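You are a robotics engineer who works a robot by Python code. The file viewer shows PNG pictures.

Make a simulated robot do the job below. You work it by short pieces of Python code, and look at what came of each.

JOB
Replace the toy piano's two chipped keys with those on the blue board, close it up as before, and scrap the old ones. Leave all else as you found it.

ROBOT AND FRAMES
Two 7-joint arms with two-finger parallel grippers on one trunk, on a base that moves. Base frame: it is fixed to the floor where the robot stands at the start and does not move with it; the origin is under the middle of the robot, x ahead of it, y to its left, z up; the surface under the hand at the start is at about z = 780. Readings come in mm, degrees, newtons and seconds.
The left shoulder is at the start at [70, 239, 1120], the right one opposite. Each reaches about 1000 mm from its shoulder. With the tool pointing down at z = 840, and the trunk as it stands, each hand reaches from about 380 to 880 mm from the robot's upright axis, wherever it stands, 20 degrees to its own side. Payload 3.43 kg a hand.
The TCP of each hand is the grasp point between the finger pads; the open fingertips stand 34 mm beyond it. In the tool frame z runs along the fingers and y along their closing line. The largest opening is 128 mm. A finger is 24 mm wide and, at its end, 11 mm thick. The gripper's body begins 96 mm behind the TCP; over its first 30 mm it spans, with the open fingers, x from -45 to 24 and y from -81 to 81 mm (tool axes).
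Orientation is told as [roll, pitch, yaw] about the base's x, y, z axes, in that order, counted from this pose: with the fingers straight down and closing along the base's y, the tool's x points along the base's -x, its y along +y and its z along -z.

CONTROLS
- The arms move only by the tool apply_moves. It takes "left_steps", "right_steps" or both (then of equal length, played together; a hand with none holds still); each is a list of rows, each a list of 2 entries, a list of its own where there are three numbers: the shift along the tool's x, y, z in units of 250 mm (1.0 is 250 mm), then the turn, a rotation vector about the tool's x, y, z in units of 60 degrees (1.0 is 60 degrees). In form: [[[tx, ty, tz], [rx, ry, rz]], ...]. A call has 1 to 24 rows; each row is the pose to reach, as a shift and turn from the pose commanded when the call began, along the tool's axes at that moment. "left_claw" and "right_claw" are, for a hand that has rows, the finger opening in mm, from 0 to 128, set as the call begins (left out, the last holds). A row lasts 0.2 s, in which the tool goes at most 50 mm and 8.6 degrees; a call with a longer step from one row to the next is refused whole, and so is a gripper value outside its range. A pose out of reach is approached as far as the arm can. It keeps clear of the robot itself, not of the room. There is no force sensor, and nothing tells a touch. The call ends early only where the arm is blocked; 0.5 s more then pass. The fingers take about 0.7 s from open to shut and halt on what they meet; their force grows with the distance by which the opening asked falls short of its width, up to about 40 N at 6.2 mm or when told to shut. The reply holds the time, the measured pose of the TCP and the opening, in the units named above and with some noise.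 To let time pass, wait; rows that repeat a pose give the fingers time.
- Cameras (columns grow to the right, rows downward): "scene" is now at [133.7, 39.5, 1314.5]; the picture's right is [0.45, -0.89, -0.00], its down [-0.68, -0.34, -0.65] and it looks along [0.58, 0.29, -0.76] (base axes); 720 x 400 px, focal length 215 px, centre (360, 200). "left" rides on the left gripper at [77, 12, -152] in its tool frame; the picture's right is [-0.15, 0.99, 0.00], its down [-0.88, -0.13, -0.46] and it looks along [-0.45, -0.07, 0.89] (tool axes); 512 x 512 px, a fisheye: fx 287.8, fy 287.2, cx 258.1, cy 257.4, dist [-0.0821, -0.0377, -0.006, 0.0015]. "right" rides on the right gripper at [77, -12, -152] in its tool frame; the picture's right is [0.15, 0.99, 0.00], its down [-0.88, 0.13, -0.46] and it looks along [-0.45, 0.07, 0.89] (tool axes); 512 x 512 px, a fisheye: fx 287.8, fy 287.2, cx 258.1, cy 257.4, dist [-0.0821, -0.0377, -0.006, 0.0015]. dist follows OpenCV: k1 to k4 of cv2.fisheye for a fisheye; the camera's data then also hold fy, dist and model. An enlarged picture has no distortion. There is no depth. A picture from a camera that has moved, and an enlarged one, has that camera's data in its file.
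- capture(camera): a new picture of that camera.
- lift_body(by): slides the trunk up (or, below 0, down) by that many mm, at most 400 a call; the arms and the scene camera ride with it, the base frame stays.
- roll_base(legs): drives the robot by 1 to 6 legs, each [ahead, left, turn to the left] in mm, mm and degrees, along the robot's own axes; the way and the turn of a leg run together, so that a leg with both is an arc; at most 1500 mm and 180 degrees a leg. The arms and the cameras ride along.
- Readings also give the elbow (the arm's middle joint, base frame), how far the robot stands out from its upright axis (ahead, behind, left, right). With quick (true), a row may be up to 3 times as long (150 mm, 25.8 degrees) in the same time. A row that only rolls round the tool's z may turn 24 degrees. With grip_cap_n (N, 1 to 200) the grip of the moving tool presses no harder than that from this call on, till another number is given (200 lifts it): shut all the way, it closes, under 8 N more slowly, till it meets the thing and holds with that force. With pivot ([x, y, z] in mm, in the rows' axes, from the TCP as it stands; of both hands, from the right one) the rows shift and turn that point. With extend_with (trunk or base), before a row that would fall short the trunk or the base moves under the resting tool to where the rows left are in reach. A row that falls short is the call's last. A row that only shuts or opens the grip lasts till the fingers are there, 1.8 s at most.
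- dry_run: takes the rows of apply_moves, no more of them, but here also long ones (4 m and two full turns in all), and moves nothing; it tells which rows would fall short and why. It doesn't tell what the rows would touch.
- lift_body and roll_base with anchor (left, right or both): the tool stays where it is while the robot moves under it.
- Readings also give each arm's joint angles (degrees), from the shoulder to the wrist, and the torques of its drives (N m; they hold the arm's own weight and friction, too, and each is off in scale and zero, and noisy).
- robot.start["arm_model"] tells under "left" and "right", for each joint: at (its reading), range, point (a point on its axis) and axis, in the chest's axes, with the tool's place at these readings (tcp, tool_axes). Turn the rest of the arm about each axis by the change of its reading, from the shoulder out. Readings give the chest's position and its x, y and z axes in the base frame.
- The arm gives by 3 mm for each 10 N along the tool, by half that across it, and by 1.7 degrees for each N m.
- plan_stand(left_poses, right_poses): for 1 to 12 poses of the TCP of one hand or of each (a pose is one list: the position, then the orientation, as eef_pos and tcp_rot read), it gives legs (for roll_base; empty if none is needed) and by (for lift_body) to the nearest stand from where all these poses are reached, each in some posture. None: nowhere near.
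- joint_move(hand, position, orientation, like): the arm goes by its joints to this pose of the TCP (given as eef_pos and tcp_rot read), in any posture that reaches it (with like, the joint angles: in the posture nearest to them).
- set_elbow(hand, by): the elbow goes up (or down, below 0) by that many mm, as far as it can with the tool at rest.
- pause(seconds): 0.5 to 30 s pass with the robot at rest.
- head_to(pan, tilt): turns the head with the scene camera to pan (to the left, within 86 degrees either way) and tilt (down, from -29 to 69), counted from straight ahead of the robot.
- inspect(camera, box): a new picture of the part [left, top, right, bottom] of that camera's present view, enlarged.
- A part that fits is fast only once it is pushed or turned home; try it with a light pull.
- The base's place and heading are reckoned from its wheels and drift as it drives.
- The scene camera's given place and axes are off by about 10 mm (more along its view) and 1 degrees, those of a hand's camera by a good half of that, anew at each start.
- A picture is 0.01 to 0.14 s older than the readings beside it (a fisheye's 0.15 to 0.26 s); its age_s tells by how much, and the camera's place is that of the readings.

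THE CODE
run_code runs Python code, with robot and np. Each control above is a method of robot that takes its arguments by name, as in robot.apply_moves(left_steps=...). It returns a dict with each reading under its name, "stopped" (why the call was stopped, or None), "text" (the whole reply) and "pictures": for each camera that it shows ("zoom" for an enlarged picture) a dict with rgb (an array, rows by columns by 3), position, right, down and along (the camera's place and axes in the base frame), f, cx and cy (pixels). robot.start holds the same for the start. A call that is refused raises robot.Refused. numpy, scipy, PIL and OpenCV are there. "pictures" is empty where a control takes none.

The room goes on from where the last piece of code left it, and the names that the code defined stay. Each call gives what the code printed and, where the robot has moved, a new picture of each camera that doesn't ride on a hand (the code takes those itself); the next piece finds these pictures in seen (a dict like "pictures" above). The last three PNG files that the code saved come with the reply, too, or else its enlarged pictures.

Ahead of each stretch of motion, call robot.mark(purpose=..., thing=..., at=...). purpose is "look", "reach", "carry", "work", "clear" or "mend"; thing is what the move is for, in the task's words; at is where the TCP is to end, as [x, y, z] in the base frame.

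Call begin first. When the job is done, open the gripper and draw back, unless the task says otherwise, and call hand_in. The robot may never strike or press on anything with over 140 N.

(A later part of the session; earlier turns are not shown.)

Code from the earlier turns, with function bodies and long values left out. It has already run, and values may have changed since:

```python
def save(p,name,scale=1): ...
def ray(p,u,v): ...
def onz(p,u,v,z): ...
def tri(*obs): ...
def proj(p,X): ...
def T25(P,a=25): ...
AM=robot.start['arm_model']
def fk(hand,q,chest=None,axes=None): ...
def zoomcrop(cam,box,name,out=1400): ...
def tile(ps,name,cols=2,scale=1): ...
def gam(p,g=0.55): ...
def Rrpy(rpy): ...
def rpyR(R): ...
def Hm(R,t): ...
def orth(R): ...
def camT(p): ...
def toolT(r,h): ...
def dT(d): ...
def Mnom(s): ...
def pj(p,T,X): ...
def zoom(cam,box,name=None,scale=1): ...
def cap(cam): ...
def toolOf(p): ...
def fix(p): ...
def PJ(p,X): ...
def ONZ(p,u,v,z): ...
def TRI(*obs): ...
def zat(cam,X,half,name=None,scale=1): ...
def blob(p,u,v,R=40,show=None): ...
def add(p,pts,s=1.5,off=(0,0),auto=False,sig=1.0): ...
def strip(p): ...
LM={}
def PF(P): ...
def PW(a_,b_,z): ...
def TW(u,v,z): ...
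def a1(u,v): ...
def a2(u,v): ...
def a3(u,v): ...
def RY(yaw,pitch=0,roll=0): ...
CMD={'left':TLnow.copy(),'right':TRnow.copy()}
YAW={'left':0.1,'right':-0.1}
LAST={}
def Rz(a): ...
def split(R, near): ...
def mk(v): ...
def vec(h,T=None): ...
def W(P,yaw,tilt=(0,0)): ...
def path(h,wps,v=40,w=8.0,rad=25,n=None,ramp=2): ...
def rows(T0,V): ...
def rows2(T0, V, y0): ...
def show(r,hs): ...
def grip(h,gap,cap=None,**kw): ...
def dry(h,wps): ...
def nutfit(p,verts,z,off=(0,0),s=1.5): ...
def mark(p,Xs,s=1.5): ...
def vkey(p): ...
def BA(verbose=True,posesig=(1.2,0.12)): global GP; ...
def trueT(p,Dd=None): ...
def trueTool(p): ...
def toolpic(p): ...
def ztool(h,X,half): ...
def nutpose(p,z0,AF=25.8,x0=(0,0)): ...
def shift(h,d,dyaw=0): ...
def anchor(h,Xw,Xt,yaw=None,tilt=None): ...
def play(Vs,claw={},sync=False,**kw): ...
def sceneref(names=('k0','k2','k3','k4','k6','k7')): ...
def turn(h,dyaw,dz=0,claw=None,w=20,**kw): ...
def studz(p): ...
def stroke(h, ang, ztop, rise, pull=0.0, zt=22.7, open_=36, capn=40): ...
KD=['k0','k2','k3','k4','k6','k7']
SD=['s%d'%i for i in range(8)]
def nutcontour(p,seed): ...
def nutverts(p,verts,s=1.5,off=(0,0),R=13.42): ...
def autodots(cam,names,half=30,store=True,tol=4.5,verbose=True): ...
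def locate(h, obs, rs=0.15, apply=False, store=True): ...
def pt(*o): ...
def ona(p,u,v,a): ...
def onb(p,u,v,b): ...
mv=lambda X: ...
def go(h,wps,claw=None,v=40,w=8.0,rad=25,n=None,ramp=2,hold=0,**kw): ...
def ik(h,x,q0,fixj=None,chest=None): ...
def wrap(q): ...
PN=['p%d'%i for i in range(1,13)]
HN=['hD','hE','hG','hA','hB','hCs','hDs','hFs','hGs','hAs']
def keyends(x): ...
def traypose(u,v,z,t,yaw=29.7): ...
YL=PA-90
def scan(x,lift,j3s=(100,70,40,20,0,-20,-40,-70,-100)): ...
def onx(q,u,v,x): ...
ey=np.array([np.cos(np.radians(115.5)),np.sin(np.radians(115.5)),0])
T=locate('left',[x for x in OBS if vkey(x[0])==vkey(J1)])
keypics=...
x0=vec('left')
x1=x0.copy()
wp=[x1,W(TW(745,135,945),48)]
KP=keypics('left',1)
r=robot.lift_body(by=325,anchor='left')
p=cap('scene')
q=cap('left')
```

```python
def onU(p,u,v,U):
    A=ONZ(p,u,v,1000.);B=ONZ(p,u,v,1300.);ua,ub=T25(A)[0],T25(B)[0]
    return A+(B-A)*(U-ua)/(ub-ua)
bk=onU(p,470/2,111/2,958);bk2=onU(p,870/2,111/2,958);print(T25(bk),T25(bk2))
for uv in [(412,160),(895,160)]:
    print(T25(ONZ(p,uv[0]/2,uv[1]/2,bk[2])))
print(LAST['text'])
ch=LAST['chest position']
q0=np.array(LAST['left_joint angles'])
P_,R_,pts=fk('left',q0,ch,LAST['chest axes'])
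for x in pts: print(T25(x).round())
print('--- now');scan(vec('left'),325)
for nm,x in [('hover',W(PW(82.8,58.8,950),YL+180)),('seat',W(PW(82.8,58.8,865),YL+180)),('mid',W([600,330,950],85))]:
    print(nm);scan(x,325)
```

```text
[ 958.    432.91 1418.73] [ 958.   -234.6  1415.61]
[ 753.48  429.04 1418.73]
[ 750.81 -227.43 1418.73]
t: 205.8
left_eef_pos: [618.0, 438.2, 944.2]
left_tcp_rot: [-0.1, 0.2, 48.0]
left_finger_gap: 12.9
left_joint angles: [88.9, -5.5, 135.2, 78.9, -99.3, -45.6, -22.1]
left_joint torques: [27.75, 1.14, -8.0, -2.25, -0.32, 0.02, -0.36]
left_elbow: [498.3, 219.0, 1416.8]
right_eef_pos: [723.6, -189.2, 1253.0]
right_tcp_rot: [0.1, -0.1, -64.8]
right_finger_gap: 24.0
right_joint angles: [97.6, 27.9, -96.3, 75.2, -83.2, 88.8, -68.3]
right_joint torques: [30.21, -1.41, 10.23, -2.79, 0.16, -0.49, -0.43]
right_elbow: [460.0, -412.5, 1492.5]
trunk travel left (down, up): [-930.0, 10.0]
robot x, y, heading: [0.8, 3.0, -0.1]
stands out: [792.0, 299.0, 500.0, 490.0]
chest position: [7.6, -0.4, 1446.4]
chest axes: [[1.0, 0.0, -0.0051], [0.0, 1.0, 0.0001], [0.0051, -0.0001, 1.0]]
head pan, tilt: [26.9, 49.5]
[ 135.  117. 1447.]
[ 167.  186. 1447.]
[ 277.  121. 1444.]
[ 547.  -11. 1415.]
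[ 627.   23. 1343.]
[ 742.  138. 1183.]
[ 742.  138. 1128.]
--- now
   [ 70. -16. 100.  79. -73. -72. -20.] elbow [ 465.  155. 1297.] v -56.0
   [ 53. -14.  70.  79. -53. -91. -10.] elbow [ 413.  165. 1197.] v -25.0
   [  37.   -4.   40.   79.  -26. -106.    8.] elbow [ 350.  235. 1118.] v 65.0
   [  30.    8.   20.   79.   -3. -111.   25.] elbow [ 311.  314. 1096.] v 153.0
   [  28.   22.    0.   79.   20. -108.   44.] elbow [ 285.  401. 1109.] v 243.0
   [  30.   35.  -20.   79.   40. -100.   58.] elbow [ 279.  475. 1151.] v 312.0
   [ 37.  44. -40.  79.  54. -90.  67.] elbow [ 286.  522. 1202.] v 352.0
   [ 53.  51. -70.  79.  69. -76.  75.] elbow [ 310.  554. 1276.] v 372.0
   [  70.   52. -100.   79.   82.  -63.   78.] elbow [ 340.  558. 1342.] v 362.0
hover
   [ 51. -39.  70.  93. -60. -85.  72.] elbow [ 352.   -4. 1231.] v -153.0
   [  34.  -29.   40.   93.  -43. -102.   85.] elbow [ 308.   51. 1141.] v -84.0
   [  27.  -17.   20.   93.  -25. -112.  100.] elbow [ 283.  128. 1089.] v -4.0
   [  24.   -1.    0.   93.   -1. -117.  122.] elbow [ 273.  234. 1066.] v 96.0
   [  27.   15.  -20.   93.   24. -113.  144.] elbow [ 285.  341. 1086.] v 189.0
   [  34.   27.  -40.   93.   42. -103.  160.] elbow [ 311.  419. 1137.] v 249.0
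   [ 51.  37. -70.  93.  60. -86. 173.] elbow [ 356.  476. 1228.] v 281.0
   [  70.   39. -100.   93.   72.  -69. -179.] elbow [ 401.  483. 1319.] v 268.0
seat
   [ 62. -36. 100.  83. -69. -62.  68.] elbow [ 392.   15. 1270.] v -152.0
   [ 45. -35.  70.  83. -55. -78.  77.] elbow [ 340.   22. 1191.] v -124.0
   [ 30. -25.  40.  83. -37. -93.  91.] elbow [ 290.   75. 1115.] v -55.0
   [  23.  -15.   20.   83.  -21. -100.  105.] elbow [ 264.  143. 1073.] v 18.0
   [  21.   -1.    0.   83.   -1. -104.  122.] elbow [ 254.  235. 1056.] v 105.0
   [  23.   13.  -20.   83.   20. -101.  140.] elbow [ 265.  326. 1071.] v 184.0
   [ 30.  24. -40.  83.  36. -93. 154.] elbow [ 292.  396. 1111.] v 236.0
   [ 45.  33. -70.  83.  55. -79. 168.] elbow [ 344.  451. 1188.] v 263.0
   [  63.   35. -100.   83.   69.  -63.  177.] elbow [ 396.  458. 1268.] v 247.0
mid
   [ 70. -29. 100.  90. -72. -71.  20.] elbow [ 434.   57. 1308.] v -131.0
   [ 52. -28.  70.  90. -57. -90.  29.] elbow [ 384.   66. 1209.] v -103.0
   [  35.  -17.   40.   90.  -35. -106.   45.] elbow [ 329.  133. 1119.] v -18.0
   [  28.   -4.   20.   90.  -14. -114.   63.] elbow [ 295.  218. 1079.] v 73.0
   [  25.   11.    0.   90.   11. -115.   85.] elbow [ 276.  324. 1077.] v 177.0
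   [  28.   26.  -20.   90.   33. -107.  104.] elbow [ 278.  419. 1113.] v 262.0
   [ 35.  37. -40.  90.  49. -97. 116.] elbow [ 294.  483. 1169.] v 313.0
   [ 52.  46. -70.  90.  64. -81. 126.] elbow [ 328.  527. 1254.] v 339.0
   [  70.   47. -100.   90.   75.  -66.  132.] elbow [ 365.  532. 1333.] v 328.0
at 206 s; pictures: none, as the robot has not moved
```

```python
print(np.round(AM['left']['range']))
robot.mark(purpose='carry',thing='new orange-dot key to its slot in the piano',at=[float(x) for x in PW(82.8,58.8,865)])
r=robot.set_elbow(hand='left',by=-280);LAST.update(r)
print(r['text'])
```

```text
[[ -66.  170.]
 [ -23.  147.]
 [-147.  147.]
 [   2.  144.]
 [-164.  164.]
 [-115.  115.]
 [-172.  172.]]
t: 208.8
left_eef_pos: [617.2, 439.1, 945.0]
left_tcp_rot: [-0.1, 0.2, 48.0]
left_finger_gap: 12.9
left_joint angles: [40.1, -6.4, 46.8, 78.7, -32.6, -102.9, 3.0]
left_joint torques: [22.91, 4.74, -6.36, 3.96, -0.24, -0.06, -0.39]
left_elbow: [364.6, 215.1, 1136.2]
right_eef_pos: [722.9, -188.4, 1255.5]
right_tcp_rot: [0.1, 0.0, -64.8]
right_finger_gap: 24.0
right_joint angles: [97.5, 27.9, -96.4, 75.0, -83.2, 88.6, -68.5]
right_joint torques: [30.36, -2.13, 10.3, -3.21, 0.05, -0.35, -0.37]
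right_elbow: [460.1, -412.3, 1498.1]
trunk travel left (down, up): [-930.0, 10.0]
robot x, y, heading: [0.8, 3.0, -0.1]
stands out: [792.0, 299.0, 501.0, 489.0]
chest position: [6.8, 1.6, 1449.5]
chest axes: [[1.0, -0.0001, -0.0047], [0.0001, 1.0, -0.0001], [0.0047, 0.0001, 1.0]]
head pan, tilt: [26.9, 49.5]
at 209 s; pictures: scene
```

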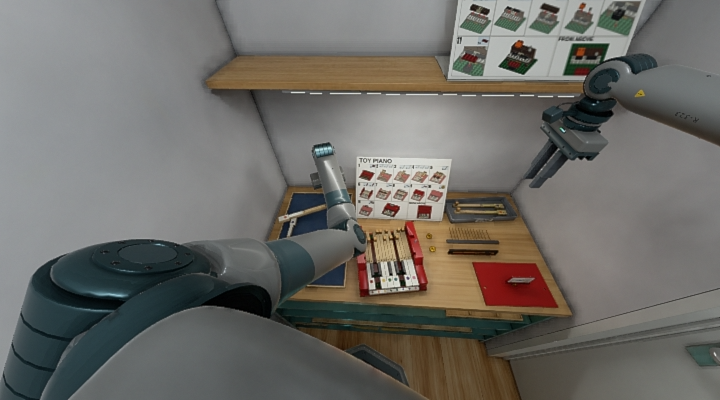

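```python
print(PF(vec('left')[:3]))
wps=[W(PW(110,190,952),105),W(PW(82.8,62,950),YL+180),W(PW(82.8,58.8,912),YL+180)]
V=path('left',wps,v=30,w=6,rad=20)
print(len(V));print(robot.dry_run(left_steps=rows2(CMD['left'],V,0))['text'])
for x in V[::2]:
    T=mk(x);tip=T@np.array([0,232,54,1.]);print(PF(x[:3]).round(),x[3].round(),'tip',PF(tip[:3]).round(),T25(tip[:3]).round(),'cam',T25((T@np.array([110,12,-150,1.]))[:3]).round())
```

```text
[211.75 218.23 945.  ]
17
every row is in reach
[208. 217. 945.] 50.0 tip [135. 437. 891.] [642. 343. 891.] cam [ 636.   97. 1095.]
[189. 212. 947.] 61.0 tip [ 78. 415. 893.] [587. 314. 893.] cam [ 627.   71. 1097.]
[168. 206. 948.] 72.0 tip [ 18. 383. 894.] [532. 275. 894.] cam [ 620.   45. 1098.]
[147. 200. 949.] 84.0 tip [-35. 343. 895.] [484. 229. 895.] cam [ 616.   21. 1099.]
[127. 195. 951.] 96.0 tip [-81. 298. 897.] [445. 178. 897.] cam [ 616.    1. 1101.]
[106. 173. 952.] 107.0 tip [-118.  232.  898.] [416. 108. 898.] cam [ 619.  -30. 1102.]
[ 94. 116. 951.] 115.0 tip [-136.  145.  897.] [409.  20. 897.] cam [ 629.  -91. 1101.]
[ 83.  63. 941.] 122.0 tip [-149.   63.  887.] [406. -63. 887.] cam [ 638. -146. 1091.]
[ 83.  59. 912.] 122.0 tip [-149.   59.  858.] [406. -68. 858.] cam [ 638. -150. 1062.]
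at 209 s; pictures: scene
```

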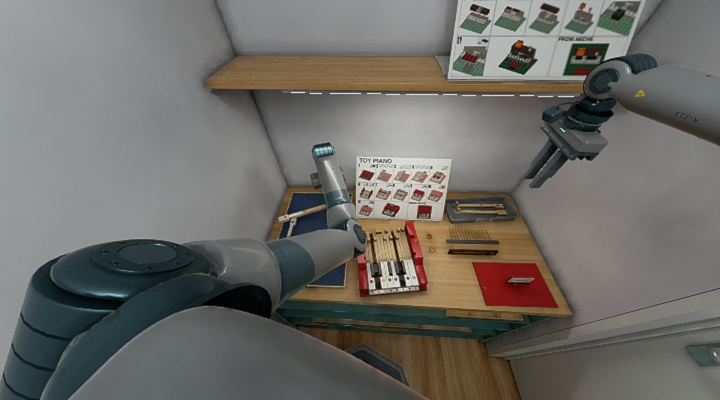

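```python
wps=[W(PW(110,190,956),105),W(PW(82.8,60,954),YL+180),W(PW(82.8,58.8,912),YL+180)]
r=go('left',wps,v=30,w=6,rad=15,hold=2)
print(r['left_joint angles'])
q=cap('left');save(q,'l.png',2)
tile(keypics('left',1),'k.png',cols=3)
```

```text
left rows 19 err [-2.67  1.57  0.7   0.12  0.11 -0.17]
left pos [590.9 235.2 912.7] PF [81.37 61.55] yaw 122.2 tilt [ 0.11 -0.17] gap 12.9 
   j [30.2, 24.5, -36.5, 88.7, 36.2, -99.7, 154.8] elb [295.7, 396.8, 1118.9] 
   tq [20.1, 5.16, 9.73, 3.99, -0.17, 0.09, -0.49]
t 215.6 chest [6.5, 1.7, 1449.6] stopped None
[30.2, 24.5, -36.5, 88.7, 36.2, -99.7, 154.8]
at 216 s; pictures: scene, l.png, k.png
```

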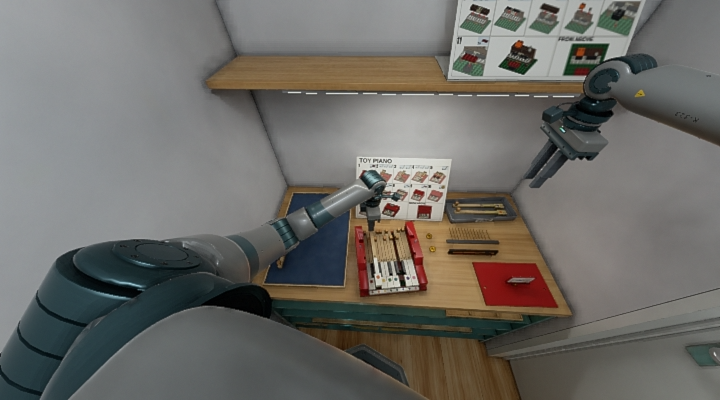

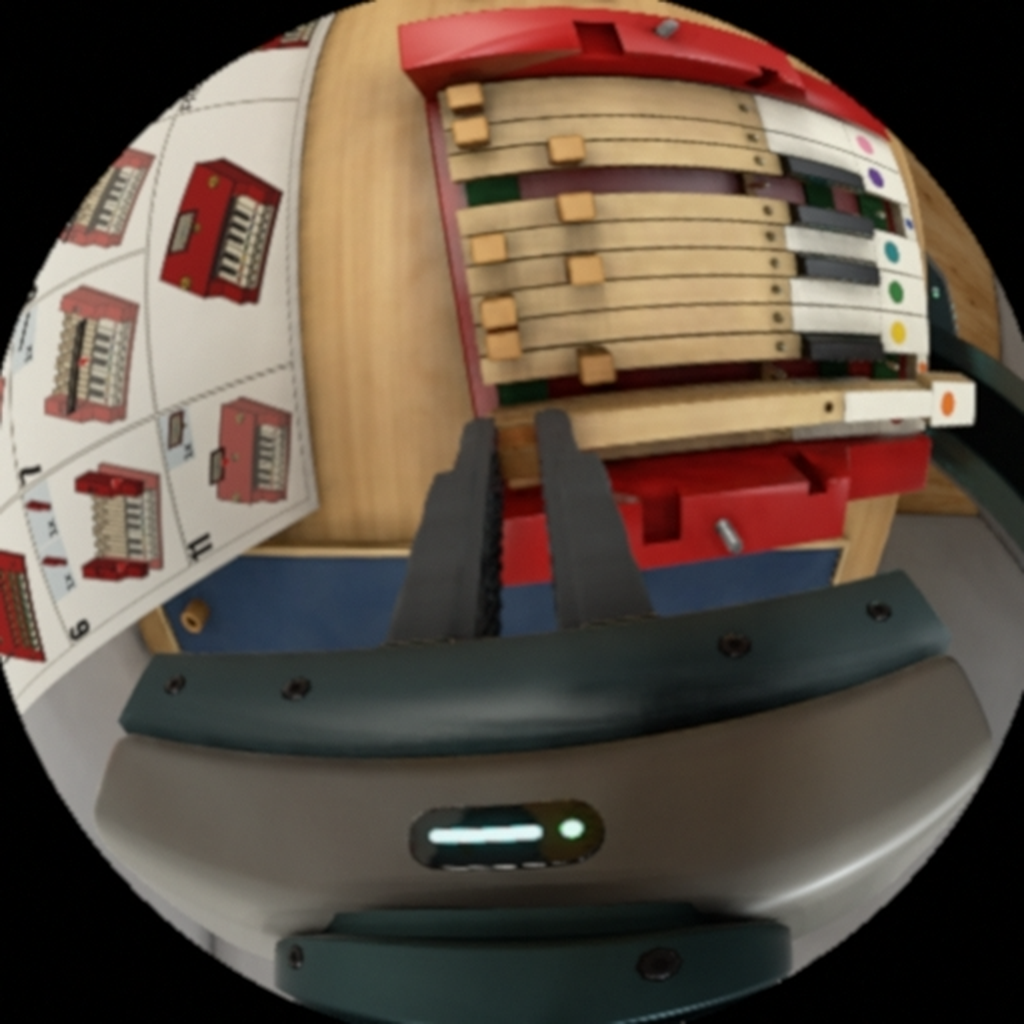

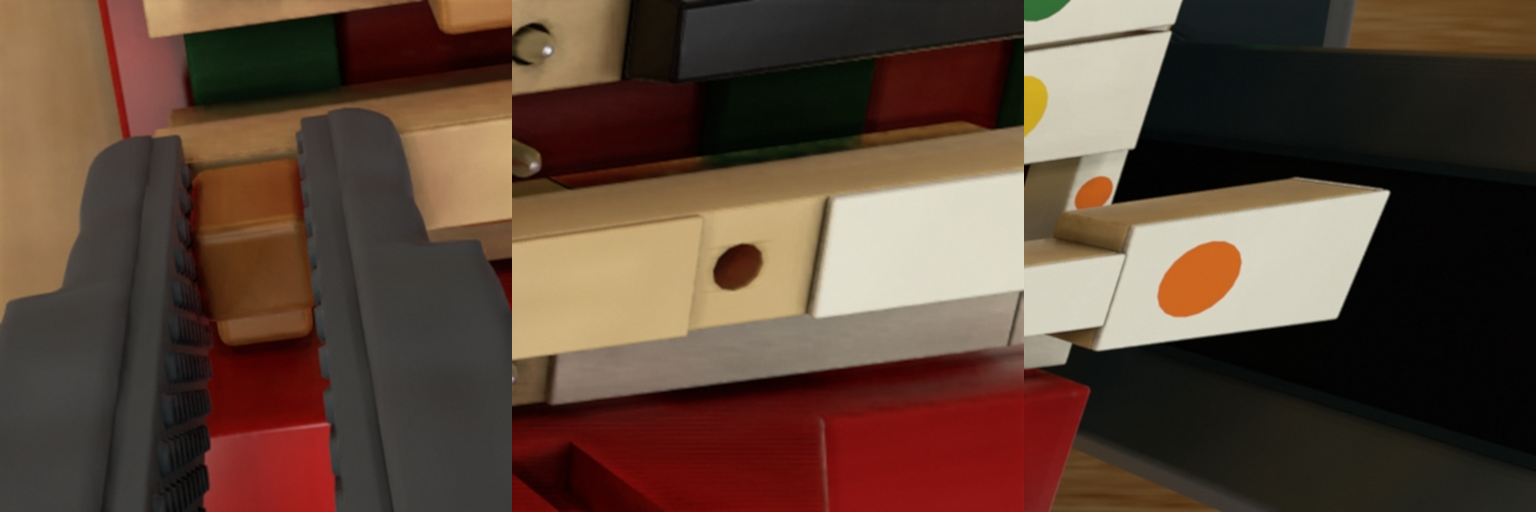

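```python
print(KD,SD,PN,HN)
h='left'
ob=autodots(h,list(KD),half=22)
T=locate(h,ob)
kp=keypics(h,1)
def onT(p,u,v,z): return ONZ(toolpic(p),u,v,z) if False else None
tile([mark(zat(h,LM['p4'],45),[LM[n] for n in PN]),mark(zat(h,LM['hFs'],70),[LM[n] for n in HN]),mark(zat(h,LM['stL'],40),[LM['stL']]),mark(zat(h,LM['p10'],45),[LM[n] for n in PN])],'k.png',cols=2)
```

```text
['k0', 'k2', 'k3', 'k4', 'k6', 'k7'] ['s0', 's1', 's2', 's3', 's4', 's5', 's6', 's7'] ['p1', 'p2', 'p3', 'p4', 'p5', 'p6', 'p7', 'p8', 'p9', 'p10', 'p11', 'p12'] ['hD', 'hE', 'hG', 'hA', 'hB', 'hCs', 'hDs', 'hFs', 'hGs', 'hAs']
k2 1.03; k3 1.03; k4 1.02; k6 0.99; k7 1.03; 
located [ 80.5   61.32 913.69] [122.41   0.22  -0.22] minus cmd (piano axes) [-2.3   2.52  1.69] [ 0.33  0.22 -0.22] res 0.05
at 216 s; pictures: k.png
```

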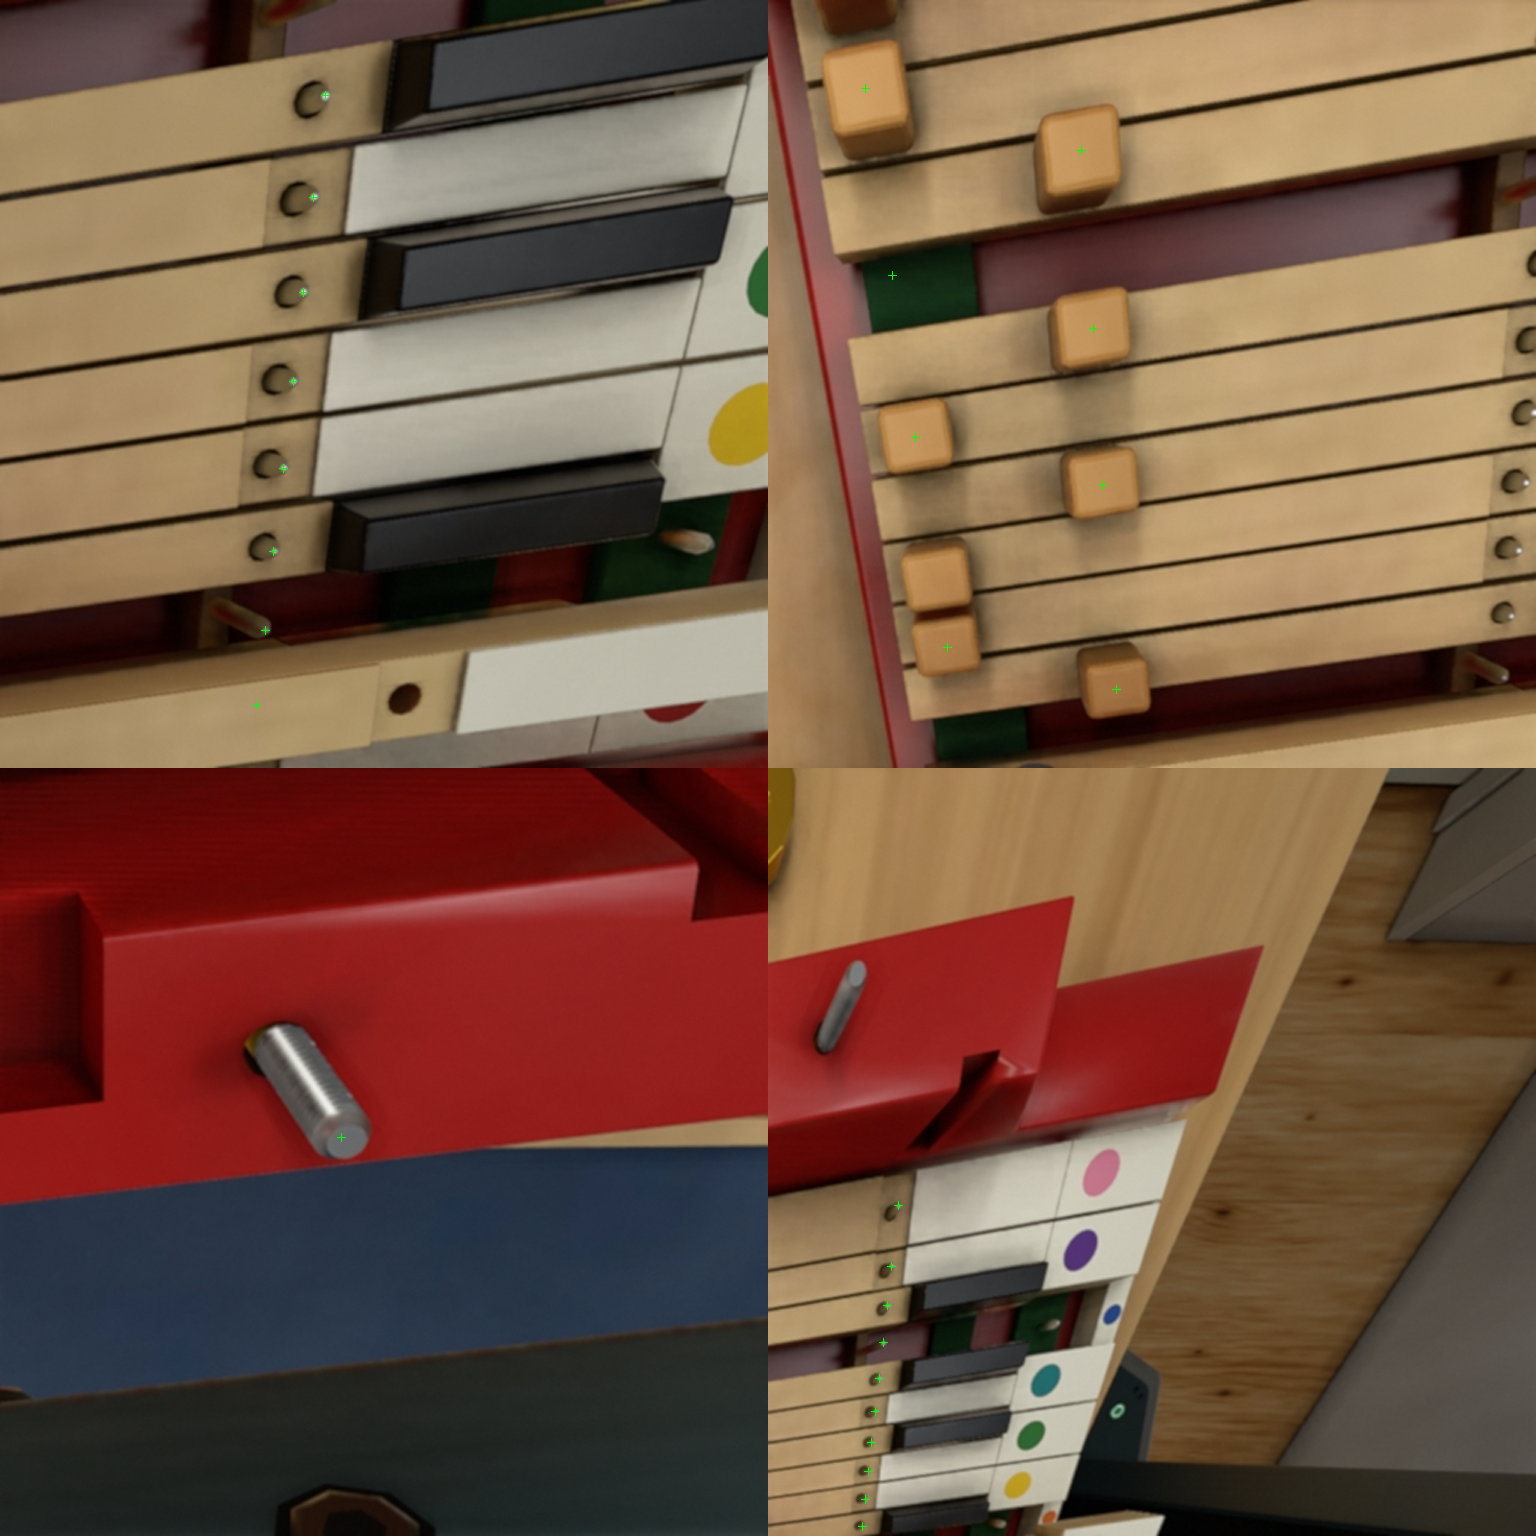

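```python
h='left'
def onT(p,u,v,z): return onz(toolpic(p),u,v,z)
k0,k1,k2=keypics(h,1)
bh=blob(k1,738-512,266,R=60);bd=blob(k2,1199-1024,279,R=90);print(bh,bd)
for z in (37,38,39,40,41): print(z,onT(k1,bh[0],bh[1],z).round(2),onT(k2,bd[0],bd[1],z-1.5).round(2))
tile([gam(k0,0.7)],'k.png',cols=1,scale=2.5)
tile([k1,k2],'k2.png',cols=2,scale=1.5)
for n in ['p0','p1','p2','p3','p4','p8','p9','p10','k0','k2','k4','k6','hD','hA','hE','hB','hG']: print(n,PF(LM[n]).round(2))
```

```text
(np.float64(225.58505611340814), np.float64(266.7776137034849), 1693) (np.float64(175.4596280335677), np.float64(279.1697663869358), 4409)
37 [  1.51 126.57  37.  ] [  1.57 207.87  35.5 ]
38 [  1.14 127.18  38.  ] [  1.2  208.91  36.5 ]
39 [  0.77 127.79  39.  ] [  0.83 209.94  37.5 ]
40 [  0.4 128.4  40. ] [  0.46 210.98  38.5 ]
41 [  0.03 129.02  41.  ] [  0.08 212.02  39.5 ]
p0 [-44.86  86.77 832.44]
p1 [-45.    72.7  832.23]
p2 [-45.01  58.68 832.22]
p3 [-44.92  44.54 832.27]
p4 [-45.01  30.57 832.26]
p8 [-44.96 -23.52 832.25]
p9 [-45.04 -36.97 832.1 ]
p10 [-44.97 -50.27 832.05]
k0 [-126.97   82.    827.63]
k2 [-126.94   35.06  827.65]
k4 [-126.91  -11.95  827.62]
k6 [-126.88  -58.89  827.6 ]
hD [ 82.82  58.93 848.61]
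hA [ 82.79 -36.48 848.44]
hE [ 82.32  31.01 848.61]
hB [ 82.89 -63.45 848.32]
hG [ 82.87  -9.72 848.24]
at 216 s; pictures: k.png, k2.png
```

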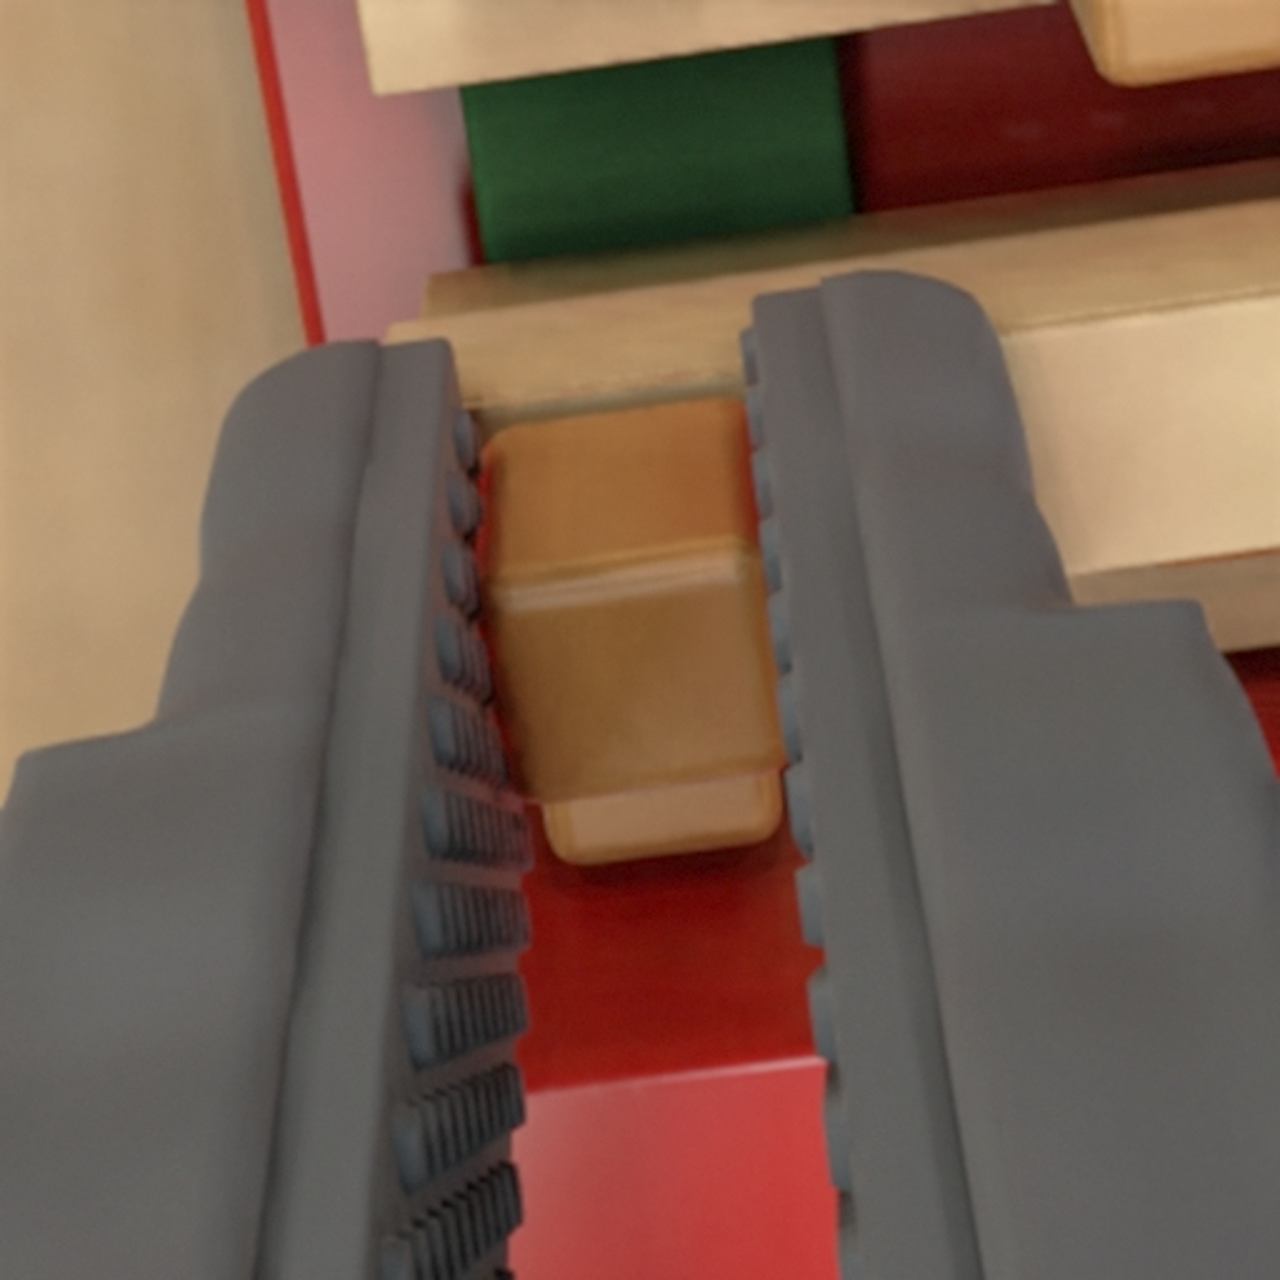

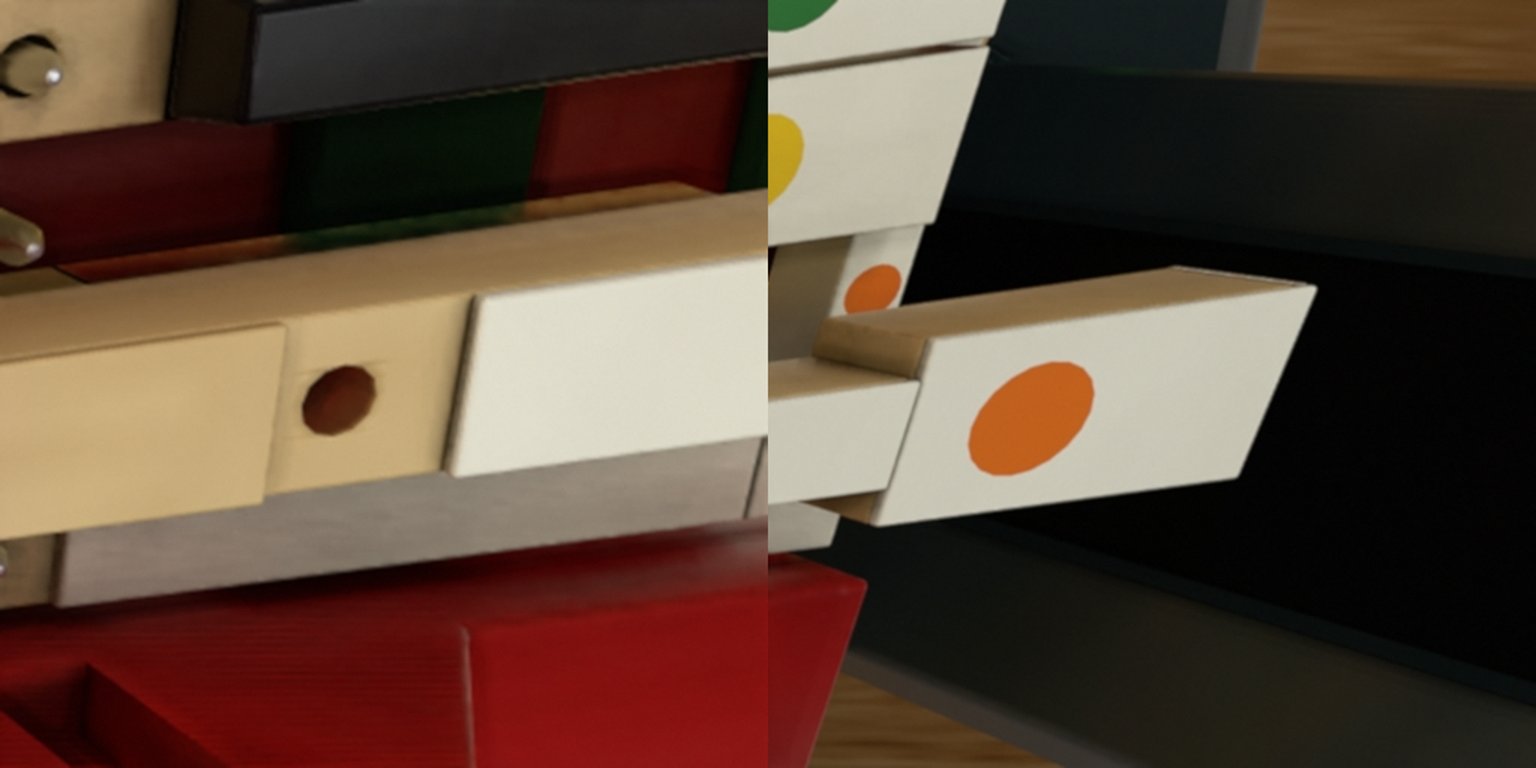

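```python
h='left'
ph=zat(h,LM['hFs'],70);ps=zat(h,LM['stL'],40)
def hamtop(p,n,show=False):
    # centre of the bright top face of a hammer
    u,v=PJ(p,LM[n]);return u,v
man={'hB':(866,87),'hAs':(1081,149),'hGs':(1093,326),'hFs':(1101,481),'hE':(947,646),'hDs':(1116,687)}
ob2=[(strip(ph),(u-768)/1.5,v/1.5,n,1.0) for n,(u,v) in man.items()]+[(strip(ps),343/1.5,(1139-768)/1.5,'stL',1.0)]
T=locate(h,ob+ob2)
CMD[h]=T.copy()
KH={'hole':np.array([0.77,127.8,39]),'dot':np.array([0.83,209.9,37.5]),'ham':np.array([0.9,0,16.5])}
def keyrep(T):
    for n,X in KH.items(): print('  ',n,PF((T@np.r_[X,1])[:3]).round(2))
keyrep(T)
r=go(h,[W(PW(82.8,59.5,905),YL+180)],v=10,w=2,hold=2)
ob=autodots(h,list(KD),half=22);T=locate(h,ob);keyrep(T)
tile([mark(zat(h,LM['p3'],45),[LM[n] for n in PN]),mark(zat(h,LM['hFs'],70),[LM[n] for n in HN])],'k.png',cols=2)
```

```text
located [ 80.33  61.81 913.54] [122.49   0.13  -0.3 ] minus cmd (piano axes) [-2.47  3.01  1.54] [ 0.41  0.13 -0.3 ] res 0.56
   hole [-47.24  60.09 873.83]
   dot [-129.34   59.44  874.87]
   ham [ 80.43  60.9  897.05]
left rows 5 err [ 2.1  -0.52 -1.4  -0.38 -0.07  0.31]
left pos [595.3 233.7 903.6] PF [84.31 57.94] yaw 121.7 tilt [-0.07  0.31] gap 12.9 
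   j [30.6, 23.9, -36.7, 86.5, 36.3, -98.7, 153.5] elb [296.5, 395.8, 1117.9] 
   tq [20.62, 5.45, 10.19, 3.79, -0.25, -0.01, -0.51]
t 216.7 chest [6.5, 1.6, 1449.6] stopped None
rej k0 0.54; k2 1.05; k3 1.05; k4 1.04; k6 1.02; k7 1.07; 
located [ 83.19  58.74 904.23] [121.91  -0.     0.42] minus cmd (piano axes) [ 0.39 -0.76 -0.77] [-0.17 -0.    0.42] res 0.08
   hole [-44.85  58.51 866.02]
   dot [-126.94   58.69  868.02]
   ham [ 83.08  57.9  887.73]
at 217 s; pictures: scene, k.png
```

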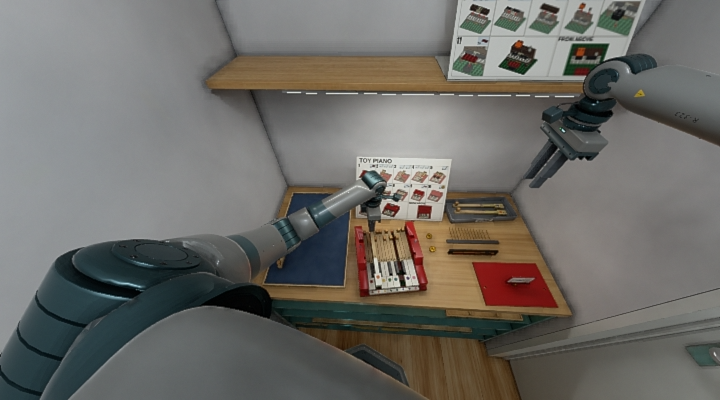

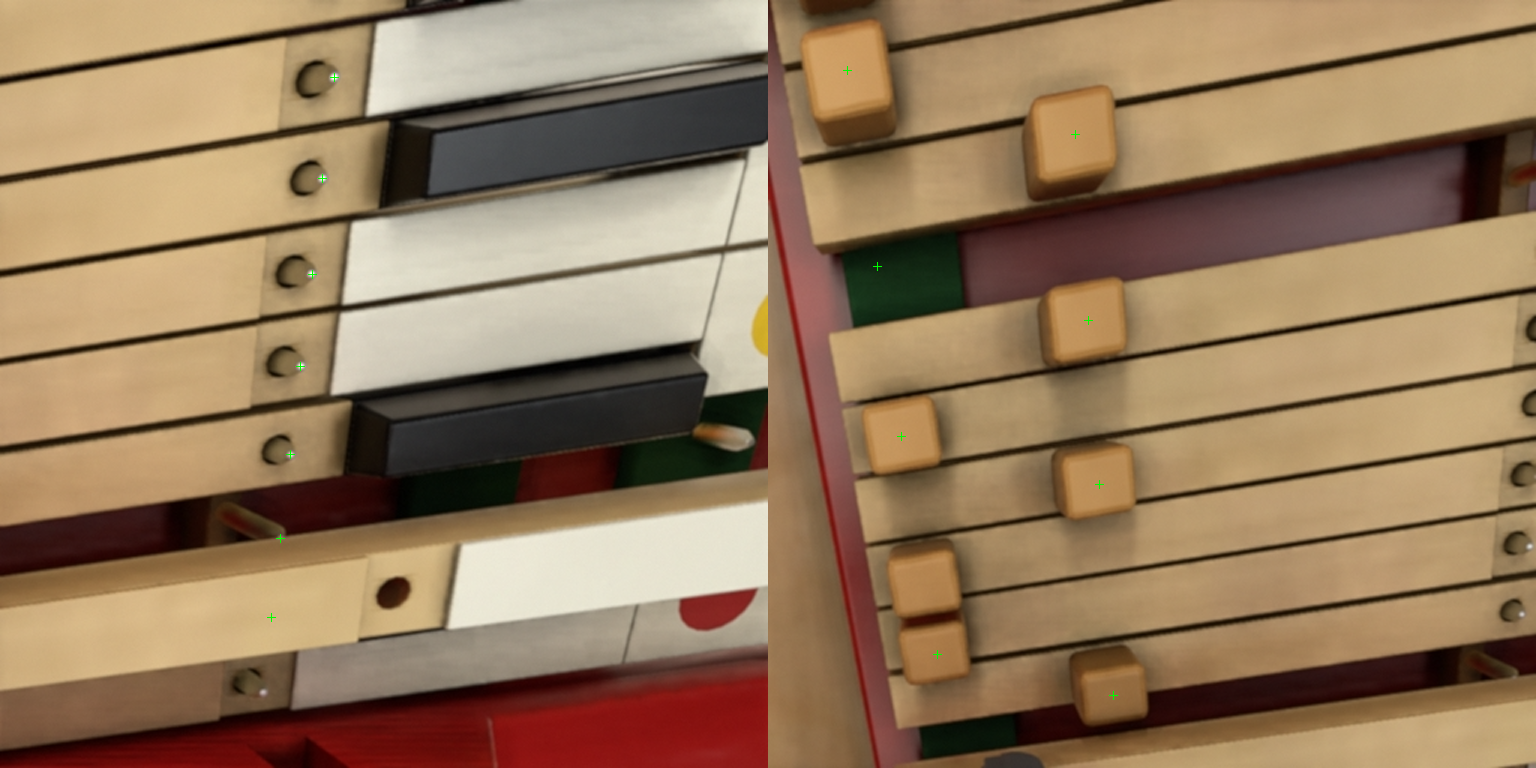

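```python
h='left'
r=go(h,[W(PW(82.6,59.8,889.5),YL+180+0.1,(0,-0.2))],v=8,w=2,hold=2)
ob=autodots(h,list(KD),half=22);T=locate(h,ob);keyrep(T)
tile([mark(zat(h,LM['p3'],45),[LM[n] for n in PN]),mark(zat(h,LM['hFs'],70),[LM[n] for n in HN]),mark(ztool(h,[0,190,38],35),[]),mark(ztool(h,[0,30,38],50),[])],'k.png',cols=2)
```

```text
left rows 6 err [ 2.83  0.53 -0.6  -0.58 -0.21  0.54]
left pos [595.7 234.9 888.9] PF [85.28 58.75] yaw 121.6 tilt [-0.21  0.34] gap 12.9 
   j [30.0, 23.5, -36.9, 84.5, 35.6, -96.7, 152.6] elb [294.4, 391.2, 1113.3] 
   tq [19.46, 5.61, 9.87, 3.35, -0.17, 0.02, -0.45]
t 218.0 chest [6.5, 1.5, 1449.6] stopped None
k0 0.98; k2 1.04; k3 1.04; k4 1.0; k6 1.02; k7 1.05; 
located [ 83.18  59.57 888.19] [121.94  -0.16   0.37] minus cmd (piano axes) [ 0.58 -0.23 -1.31] [-0.24 -0.16  0.57] res 0.2
   hole [-44.88  59.16 850.08]
   dot [-126.97   59.31  852.14]
   ham [ 83.07  58.69 871.69]
at 218 s; pictures: scene, k.png
```

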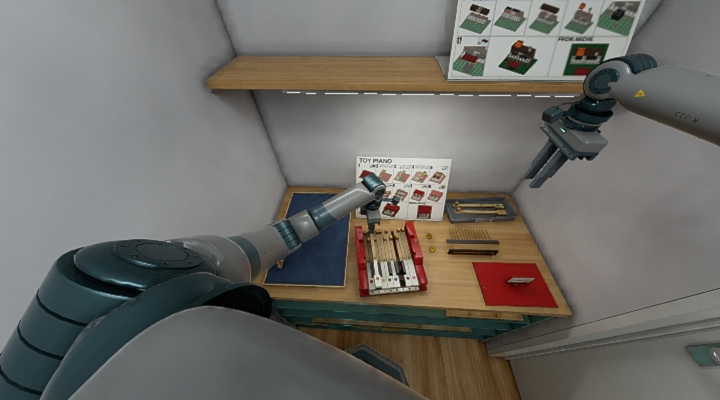

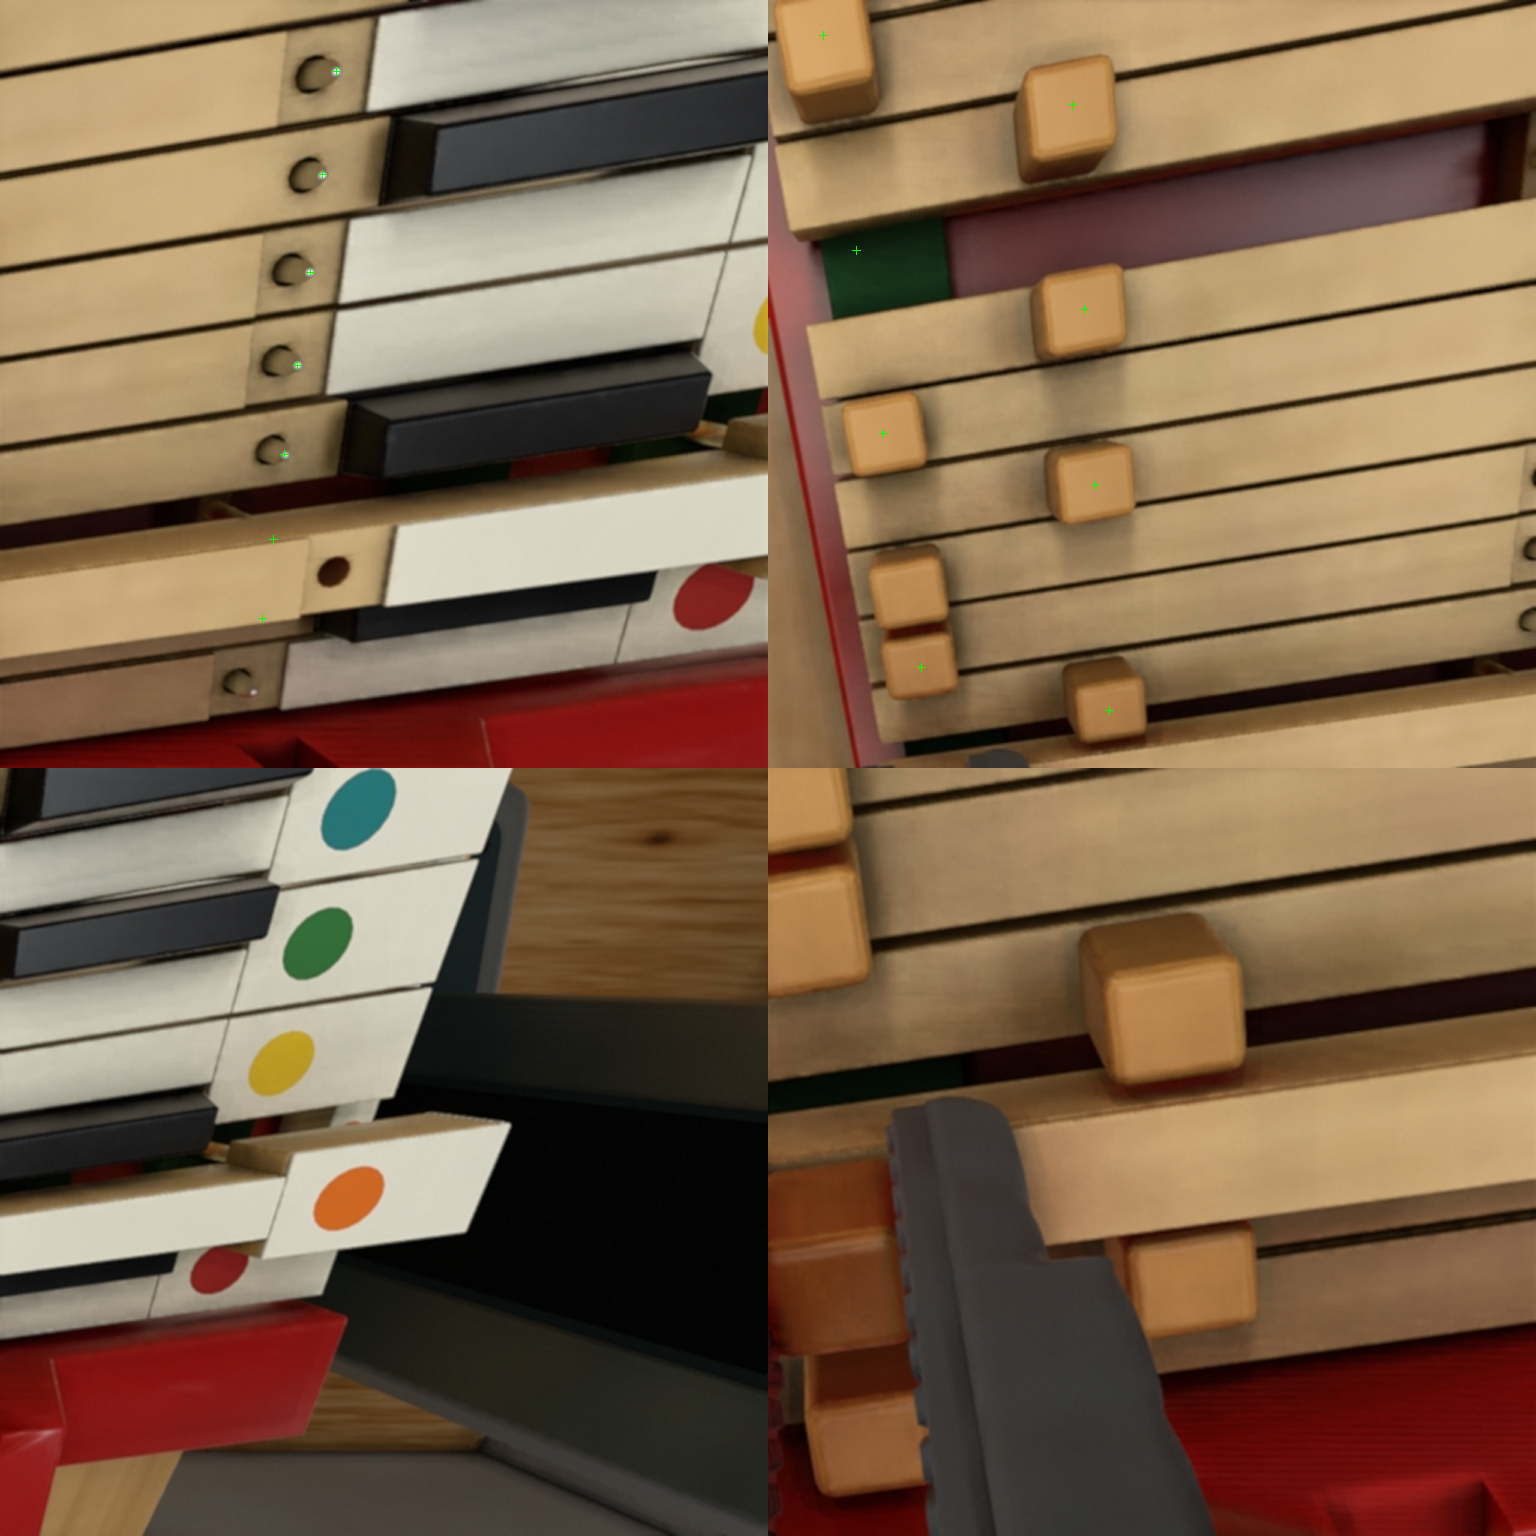

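```python
h='left'
r=go(h,[W(PW(82.5,59.5,886),YL+180+0.2,(0,-0.3)),W(PW(82.5,59.5,868.5),YL+180+0.2,(0,-0.3))],v=4,w=2,rad=2,hold=2)
ob=autodots(h,list(KD),half=22);T=locate(h,ob);keyrep(T)
k0,k1,k2=keypics(h,1)
tile([mark(zat(h,LM['p3'],45),[LM[n] for n in PN]),mark(k1,[]),mark(ztool(h,[0,190,38],35),[]),mark(ztool(h,[0,20,38],50),[])],'k.png',cols=2)
bd=blob(k2,175,279,R=90);print(bd, onT(k2,bd[0],bd[1],37.5))
```

```text
left rows 10 err [ 2.56  0.64 -1.8  -0.58 -0.34  0.09]
left pos [595.5 234.7 866.7] PF [85.01 58.69] yaw 121.7 tilt [-0.34 -0.21] gap 12.9 
   j [28.9, 22.8, -37.1, 82.0, 34.3, -93.4, 151.6] elb [290.1, 385.3, 1110.8] 
   tq [20.23, 6.27, 9.83, 4.24, -0.18, 0.02, -0.46]
t 220.1 chest [6.6, 1.5, 1449.6] stopped None
rej k0 1.04; k2 1.03; k3 0.99; k4 1.0; k6 1.03; 
located [ 82.81  59.08 866.18] [121.95  -0.34  -0.17] minus cmd (piano axes) [ 0.31 -0.42 -2.32] [-0.34 -0.34  0.13] res 0.1
   hole [-45.01  58.36 827.25]
   dot [-127.11   58.51  828.8 ]
   ham [ 82.8   58.08 849.68]
(np.float64(175.53136363636364), np.float64(279.71500000000003), 4400) [  0.73 209.99  37.5 ]
at 220 s; pictures: scene, k.png
```

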